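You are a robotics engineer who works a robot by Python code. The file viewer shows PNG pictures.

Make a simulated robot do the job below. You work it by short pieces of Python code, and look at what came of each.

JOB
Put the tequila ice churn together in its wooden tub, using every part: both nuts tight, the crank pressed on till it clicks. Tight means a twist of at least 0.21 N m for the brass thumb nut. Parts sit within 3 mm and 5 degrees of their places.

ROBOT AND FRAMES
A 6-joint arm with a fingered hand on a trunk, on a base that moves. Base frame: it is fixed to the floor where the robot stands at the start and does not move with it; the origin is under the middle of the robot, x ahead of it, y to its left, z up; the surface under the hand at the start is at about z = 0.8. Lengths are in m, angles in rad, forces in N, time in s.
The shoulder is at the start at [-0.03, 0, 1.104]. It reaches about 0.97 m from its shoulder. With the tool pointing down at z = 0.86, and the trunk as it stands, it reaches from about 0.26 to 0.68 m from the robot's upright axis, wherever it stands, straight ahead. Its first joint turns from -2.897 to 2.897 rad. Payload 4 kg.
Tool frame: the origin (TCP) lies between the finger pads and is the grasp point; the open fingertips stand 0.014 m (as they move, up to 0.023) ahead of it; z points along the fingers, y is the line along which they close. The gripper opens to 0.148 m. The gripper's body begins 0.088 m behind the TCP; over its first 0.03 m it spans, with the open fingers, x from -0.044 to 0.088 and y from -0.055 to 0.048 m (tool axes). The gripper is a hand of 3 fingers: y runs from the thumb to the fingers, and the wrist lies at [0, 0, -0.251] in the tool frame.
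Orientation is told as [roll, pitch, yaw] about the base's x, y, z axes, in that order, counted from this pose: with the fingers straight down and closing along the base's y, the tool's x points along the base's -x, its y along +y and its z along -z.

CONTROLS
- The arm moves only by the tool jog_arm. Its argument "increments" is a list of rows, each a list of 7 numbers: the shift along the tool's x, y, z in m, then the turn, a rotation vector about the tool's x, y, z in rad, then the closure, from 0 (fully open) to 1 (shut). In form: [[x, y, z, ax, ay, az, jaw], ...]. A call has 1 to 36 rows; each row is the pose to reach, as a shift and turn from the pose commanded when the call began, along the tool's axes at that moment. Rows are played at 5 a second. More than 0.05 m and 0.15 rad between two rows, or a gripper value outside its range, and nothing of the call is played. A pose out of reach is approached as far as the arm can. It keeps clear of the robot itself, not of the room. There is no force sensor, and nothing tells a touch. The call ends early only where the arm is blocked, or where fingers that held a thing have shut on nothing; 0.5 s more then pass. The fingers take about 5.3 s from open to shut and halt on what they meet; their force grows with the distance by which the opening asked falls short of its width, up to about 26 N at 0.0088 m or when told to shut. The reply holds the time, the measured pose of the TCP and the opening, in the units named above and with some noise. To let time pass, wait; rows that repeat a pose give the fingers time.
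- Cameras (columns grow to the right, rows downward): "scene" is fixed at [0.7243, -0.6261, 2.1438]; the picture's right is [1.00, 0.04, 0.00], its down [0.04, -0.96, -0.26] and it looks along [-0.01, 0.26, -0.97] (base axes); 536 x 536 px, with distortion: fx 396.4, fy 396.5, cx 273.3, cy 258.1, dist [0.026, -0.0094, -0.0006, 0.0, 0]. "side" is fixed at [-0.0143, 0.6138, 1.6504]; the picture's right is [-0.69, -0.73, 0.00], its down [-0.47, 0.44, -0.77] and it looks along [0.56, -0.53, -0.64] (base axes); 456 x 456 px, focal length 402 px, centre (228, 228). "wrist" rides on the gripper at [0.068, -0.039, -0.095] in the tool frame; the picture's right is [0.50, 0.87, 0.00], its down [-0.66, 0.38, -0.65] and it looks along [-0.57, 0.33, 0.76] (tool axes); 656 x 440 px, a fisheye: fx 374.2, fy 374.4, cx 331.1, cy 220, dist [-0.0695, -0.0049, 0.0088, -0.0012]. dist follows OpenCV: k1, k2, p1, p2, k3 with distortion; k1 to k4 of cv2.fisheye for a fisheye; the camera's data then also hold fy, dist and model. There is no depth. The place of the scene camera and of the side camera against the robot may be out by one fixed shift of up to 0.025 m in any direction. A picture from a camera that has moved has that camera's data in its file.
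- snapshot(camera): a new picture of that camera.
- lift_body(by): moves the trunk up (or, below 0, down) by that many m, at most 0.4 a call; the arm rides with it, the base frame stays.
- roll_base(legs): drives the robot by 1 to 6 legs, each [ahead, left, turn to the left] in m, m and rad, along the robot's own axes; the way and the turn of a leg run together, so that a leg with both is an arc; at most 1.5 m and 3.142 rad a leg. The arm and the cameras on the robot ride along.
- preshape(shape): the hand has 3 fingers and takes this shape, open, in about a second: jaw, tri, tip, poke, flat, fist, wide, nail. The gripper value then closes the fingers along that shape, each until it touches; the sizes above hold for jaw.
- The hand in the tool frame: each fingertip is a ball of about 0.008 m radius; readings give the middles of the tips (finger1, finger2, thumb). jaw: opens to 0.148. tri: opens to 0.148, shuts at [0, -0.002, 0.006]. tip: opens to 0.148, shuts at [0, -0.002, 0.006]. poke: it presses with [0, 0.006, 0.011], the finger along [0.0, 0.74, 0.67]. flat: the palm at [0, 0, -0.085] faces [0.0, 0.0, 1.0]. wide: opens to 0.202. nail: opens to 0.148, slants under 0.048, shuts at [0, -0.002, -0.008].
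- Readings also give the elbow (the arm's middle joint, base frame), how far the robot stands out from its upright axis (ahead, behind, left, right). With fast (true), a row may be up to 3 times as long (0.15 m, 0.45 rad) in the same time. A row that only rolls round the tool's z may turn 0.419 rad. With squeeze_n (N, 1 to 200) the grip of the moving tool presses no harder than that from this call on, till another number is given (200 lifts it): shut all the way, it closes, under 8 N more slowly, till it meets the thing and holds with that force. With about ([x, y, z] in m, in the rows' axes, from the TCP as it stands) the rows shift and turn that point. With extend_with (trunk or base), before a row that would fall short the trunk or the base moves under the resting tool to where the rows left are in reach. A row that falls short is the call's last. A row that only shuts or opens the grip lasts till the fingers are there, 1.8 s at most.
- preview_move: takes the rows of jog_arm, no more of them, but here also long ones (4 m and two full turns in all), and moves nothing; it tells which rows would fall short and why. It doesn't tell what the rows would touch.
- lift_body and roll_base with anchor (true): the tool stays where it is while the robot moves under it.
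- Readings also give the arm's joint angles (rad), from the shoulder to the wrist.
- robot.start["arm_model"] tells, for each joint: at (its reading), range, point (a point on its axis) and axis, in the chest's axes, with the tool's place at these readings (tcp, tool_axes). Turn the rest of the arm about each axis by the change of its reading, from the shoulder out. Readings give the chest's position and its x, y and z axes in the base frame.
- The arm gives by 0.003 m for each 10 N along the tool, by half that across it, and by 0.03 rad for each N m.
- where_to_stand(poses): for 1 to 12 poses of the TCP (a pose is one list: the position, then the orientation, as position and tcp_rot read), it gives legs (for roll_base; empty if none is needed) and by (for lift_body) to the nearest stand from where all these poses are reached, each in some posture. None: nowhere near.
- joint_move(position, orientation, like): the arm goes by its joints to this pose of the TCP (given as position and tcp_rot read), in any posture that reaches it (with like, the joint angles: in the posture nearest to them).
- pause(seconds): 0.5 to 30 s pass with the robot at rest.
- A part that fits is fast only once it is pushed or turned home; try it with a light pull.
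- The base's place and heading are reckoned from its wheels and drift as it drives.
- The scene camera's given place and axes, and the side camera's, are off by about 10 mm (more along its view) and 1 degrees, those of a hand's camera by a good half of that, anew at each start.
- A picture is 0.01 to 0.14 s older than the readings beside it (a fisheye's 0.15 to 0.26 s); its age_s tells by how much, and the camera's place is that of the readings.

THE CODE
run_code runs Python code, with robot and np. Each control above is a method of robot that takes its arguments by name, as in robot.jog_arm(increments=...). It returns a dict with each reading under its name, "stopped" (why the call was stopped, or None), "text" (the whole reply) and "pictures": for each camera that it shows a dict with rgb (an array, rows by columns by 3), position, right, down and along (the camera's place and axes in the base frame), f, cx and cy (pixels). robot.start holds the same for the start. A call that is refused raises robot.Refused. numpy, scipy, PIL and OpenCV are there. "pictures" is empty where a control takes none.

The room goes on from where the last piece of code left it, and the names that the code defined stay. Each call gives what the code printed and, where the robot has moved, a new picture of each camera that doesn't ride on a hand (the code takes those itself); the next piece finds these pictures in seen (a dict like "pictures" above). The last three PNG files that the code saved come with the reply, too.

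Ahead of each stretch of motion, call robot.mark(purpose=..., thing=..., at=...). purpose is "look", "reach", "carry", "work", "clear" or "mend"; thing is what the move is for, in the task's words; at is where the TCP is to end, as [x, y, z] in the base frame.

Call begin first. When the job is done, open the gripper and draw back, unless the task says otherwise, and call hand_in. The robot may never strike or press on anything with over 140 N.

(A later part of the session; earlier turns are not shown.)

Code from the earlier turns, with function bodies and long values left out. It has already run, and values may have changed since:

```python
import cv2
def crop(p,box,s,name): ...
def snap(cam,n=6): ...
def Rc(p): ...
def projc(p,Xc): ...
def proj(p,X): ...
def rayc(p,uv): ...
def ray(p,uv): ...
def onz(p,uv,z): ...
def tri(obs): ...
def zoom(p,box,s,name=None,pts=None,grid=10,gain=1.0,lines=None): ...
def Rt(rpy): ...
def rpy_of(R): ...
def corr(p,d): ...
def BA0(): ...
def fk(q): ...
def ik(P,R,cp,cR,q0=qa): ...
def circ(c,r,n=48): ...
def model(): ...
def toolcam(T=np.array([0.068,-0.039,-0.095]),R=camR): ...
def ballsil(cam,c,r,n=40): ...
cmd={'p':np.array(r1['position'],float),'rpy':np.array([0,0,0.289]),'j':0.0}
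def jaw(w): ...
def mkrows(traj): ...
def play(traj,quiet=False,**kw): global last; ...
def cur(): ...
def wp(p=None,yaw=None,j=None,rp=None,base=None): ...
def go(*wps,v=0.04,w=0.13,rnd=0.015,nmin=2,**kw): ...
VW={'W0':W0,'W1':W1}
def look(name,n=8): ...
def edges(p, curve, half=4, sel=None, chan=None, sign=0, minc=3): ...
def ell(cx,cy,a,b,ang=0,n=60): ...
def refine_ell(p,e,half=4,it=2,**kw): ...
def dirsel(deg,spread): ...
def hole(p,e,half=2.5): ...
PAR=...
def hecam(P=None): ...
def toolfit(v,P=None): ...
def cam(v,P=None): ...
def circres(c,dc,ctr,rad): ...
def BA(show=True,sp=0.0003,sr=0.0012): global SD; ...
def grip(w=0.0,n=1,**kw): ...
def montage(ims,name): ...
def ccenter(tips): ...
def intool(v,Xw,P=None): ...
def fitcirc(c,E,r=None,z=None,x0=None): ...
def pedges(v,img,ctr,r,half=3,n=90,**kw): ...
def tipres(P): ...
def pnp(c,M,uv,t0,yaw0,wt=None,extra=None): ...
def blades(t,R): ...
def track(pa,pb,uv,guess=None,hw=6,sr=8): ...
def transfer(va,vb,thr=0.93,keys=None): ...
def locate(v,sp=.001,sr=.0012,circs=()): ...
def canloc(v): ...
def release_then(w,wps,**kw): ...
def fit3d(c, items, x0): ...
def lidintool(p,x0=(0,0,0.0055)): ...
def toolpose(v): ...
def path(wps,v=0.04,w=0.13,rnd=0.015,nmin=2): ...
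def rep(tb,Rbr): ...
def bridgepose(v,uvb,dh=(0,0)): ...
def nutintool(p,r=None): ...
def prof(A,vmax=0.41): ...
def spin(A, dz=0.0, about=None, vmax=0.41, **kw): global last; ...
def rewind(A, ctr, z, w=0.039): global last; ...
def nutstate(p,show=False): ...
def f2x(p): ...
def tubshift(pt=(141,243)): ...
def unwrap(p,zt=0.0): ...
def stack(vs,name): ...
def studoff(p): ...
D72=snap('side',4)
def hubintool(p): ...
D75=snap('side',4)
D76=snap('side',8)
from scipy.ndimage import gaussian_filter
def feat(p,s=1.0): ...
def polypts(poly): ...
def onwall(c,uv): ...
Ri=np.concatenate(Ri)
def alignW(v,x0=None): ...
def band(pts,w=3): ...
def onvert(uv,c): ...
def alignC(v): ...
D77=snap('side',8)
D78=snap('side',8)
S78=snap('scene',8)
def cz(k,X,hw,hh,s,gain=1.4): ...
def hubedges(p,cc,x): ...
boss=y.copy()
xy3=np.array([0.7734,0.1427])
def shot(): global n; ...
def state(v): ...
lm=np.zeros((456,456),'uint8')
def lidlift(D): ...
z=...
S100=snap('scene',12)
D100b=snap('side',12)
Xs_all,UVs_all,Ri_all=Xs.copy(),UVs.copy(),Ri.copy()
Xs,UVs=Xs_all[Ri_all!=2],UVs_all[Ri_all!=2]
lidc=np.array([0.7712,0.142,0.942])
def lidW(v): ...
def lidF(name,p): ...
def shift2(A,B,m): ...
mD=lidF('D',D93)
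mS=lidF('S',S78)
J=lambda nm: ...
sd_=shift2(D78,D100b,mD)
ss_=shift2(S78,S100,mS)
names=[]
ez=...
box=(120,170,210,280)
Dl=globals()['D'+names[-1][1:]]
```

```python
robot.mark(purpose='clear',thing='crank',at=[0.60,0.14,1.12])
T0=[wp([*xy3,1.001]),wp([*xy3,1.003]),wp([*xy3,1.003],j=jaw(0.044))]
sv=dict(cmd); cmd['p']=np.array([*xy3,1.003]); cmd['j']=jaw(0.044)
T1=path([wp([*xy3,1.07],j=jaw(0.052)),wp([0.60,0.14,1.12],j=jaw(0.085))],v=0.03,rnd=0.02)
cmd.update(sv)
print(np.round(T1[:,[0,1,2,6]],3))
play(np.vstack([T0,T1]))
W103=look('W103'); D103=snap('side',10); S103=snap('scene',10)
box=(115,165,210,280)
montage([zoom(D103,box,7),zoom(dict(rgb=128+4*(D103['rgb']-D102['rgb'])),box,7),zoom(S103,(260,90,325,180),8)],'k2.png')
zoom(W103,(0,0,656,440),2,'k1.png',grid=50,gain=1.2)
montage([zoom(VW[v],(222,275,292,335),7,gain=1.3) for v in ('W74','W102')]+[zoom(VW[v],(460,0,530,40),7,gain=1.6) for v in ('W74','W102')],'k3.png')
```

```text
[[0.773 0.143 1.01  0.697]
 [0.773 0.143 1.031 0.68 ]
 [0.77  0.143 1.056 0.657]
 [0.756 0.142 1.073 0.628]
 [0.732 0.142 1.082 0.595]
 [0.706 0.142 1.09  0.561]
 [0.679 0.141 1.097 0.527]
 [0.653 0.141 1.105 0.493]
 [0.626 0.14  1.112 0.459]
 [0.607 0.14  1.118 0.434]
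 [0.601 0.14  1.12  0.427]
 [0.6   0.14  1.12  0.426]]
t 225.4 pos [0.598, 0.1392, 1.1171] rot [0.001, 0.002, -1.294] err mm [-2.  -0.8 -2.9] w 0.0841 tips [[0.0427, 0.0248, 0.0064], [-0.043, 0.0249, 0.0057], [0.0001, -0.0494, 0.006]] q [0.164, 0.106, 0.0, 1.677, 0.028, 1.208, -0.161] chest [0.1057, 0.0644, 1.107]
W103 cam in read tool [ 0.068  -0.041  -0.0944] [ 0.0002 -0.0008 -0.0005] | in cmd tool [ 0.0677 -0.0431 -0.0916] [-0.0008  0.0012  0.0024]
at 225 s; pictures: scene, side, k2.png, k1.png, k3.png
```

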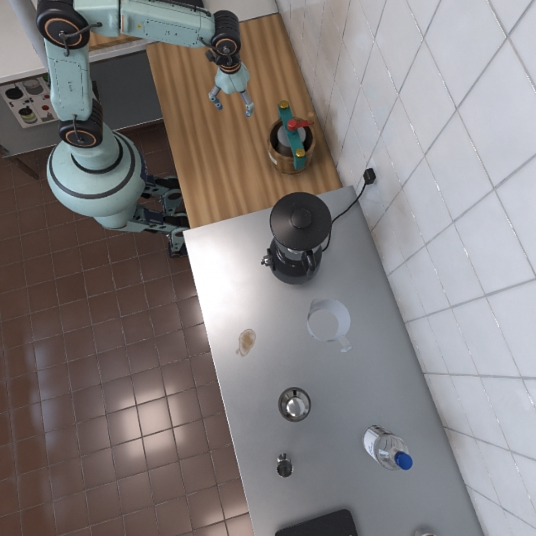

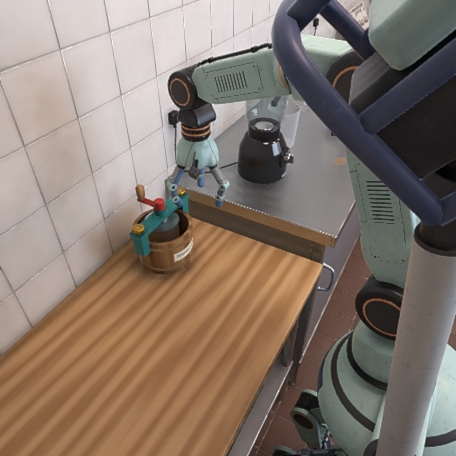

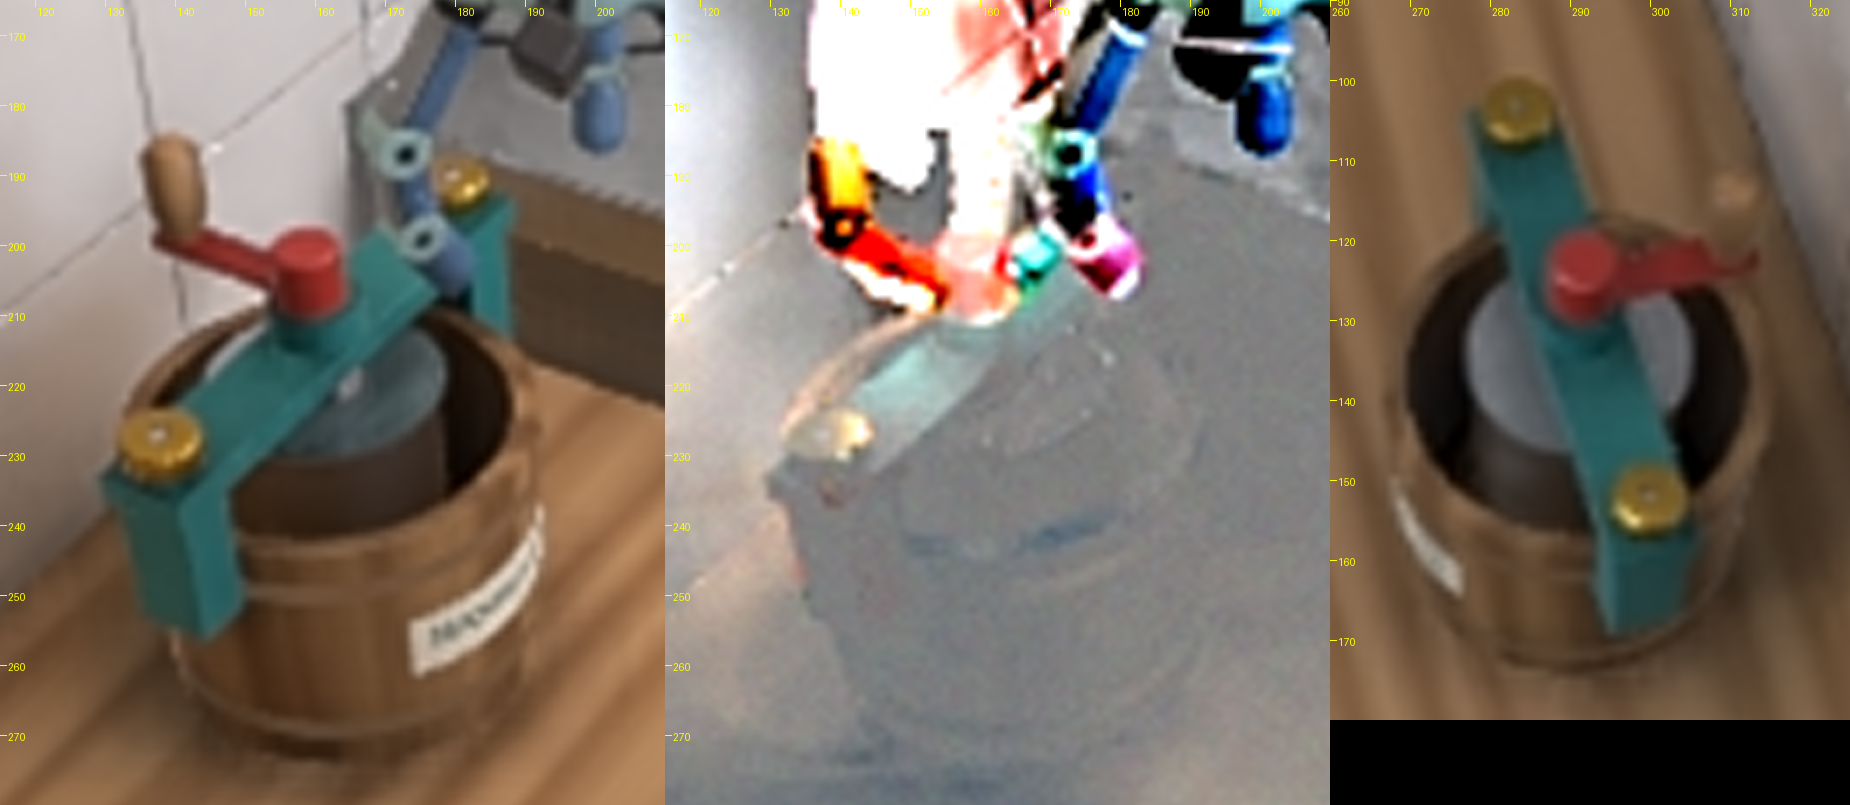

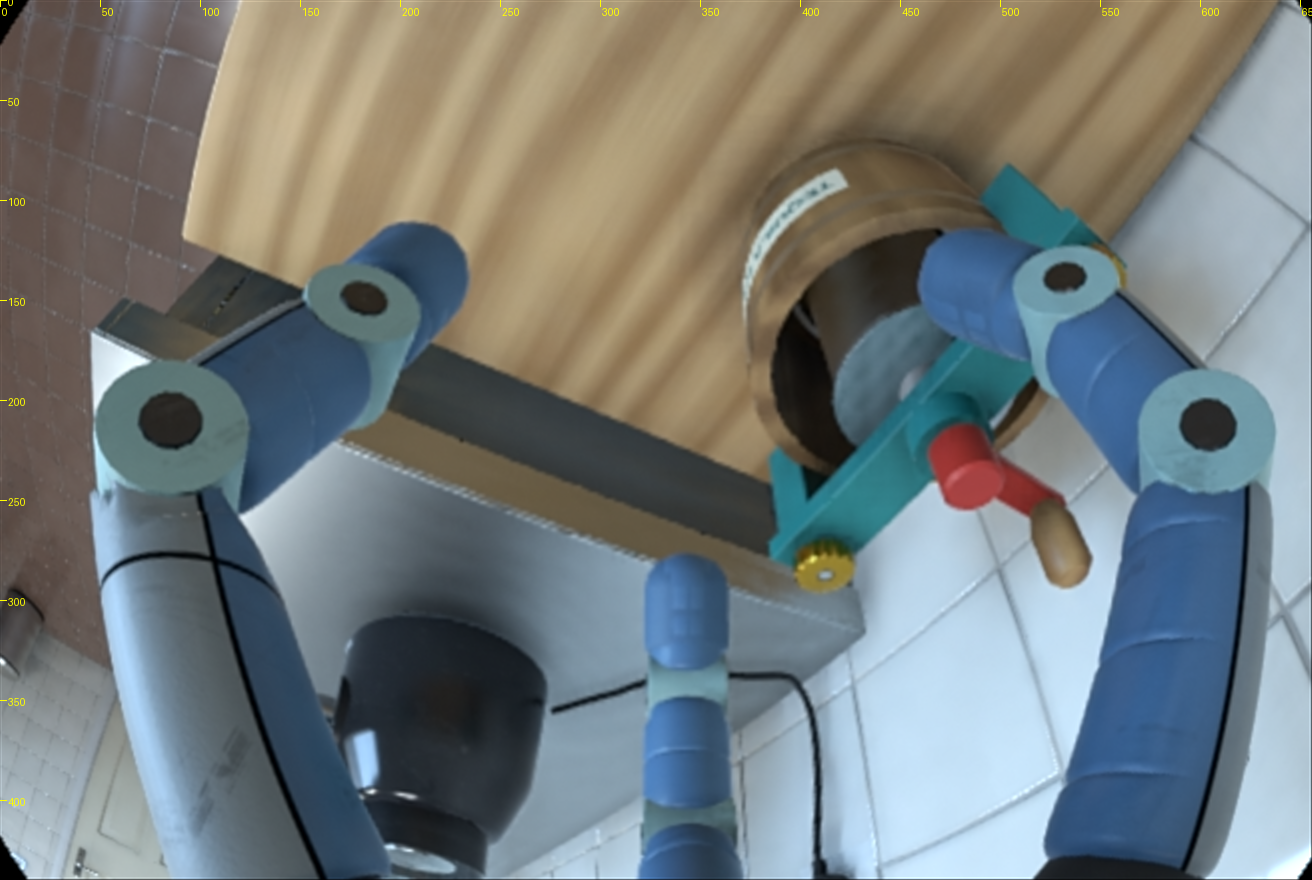

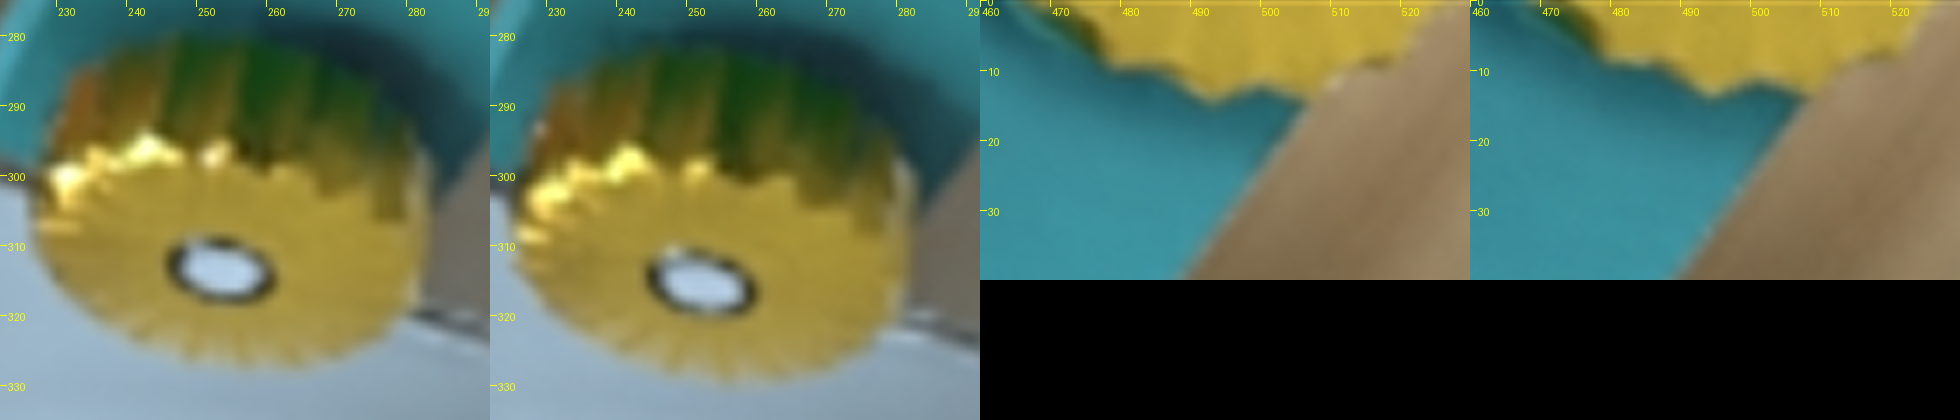

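Request:
hand_in()

```text
Handed in.
```

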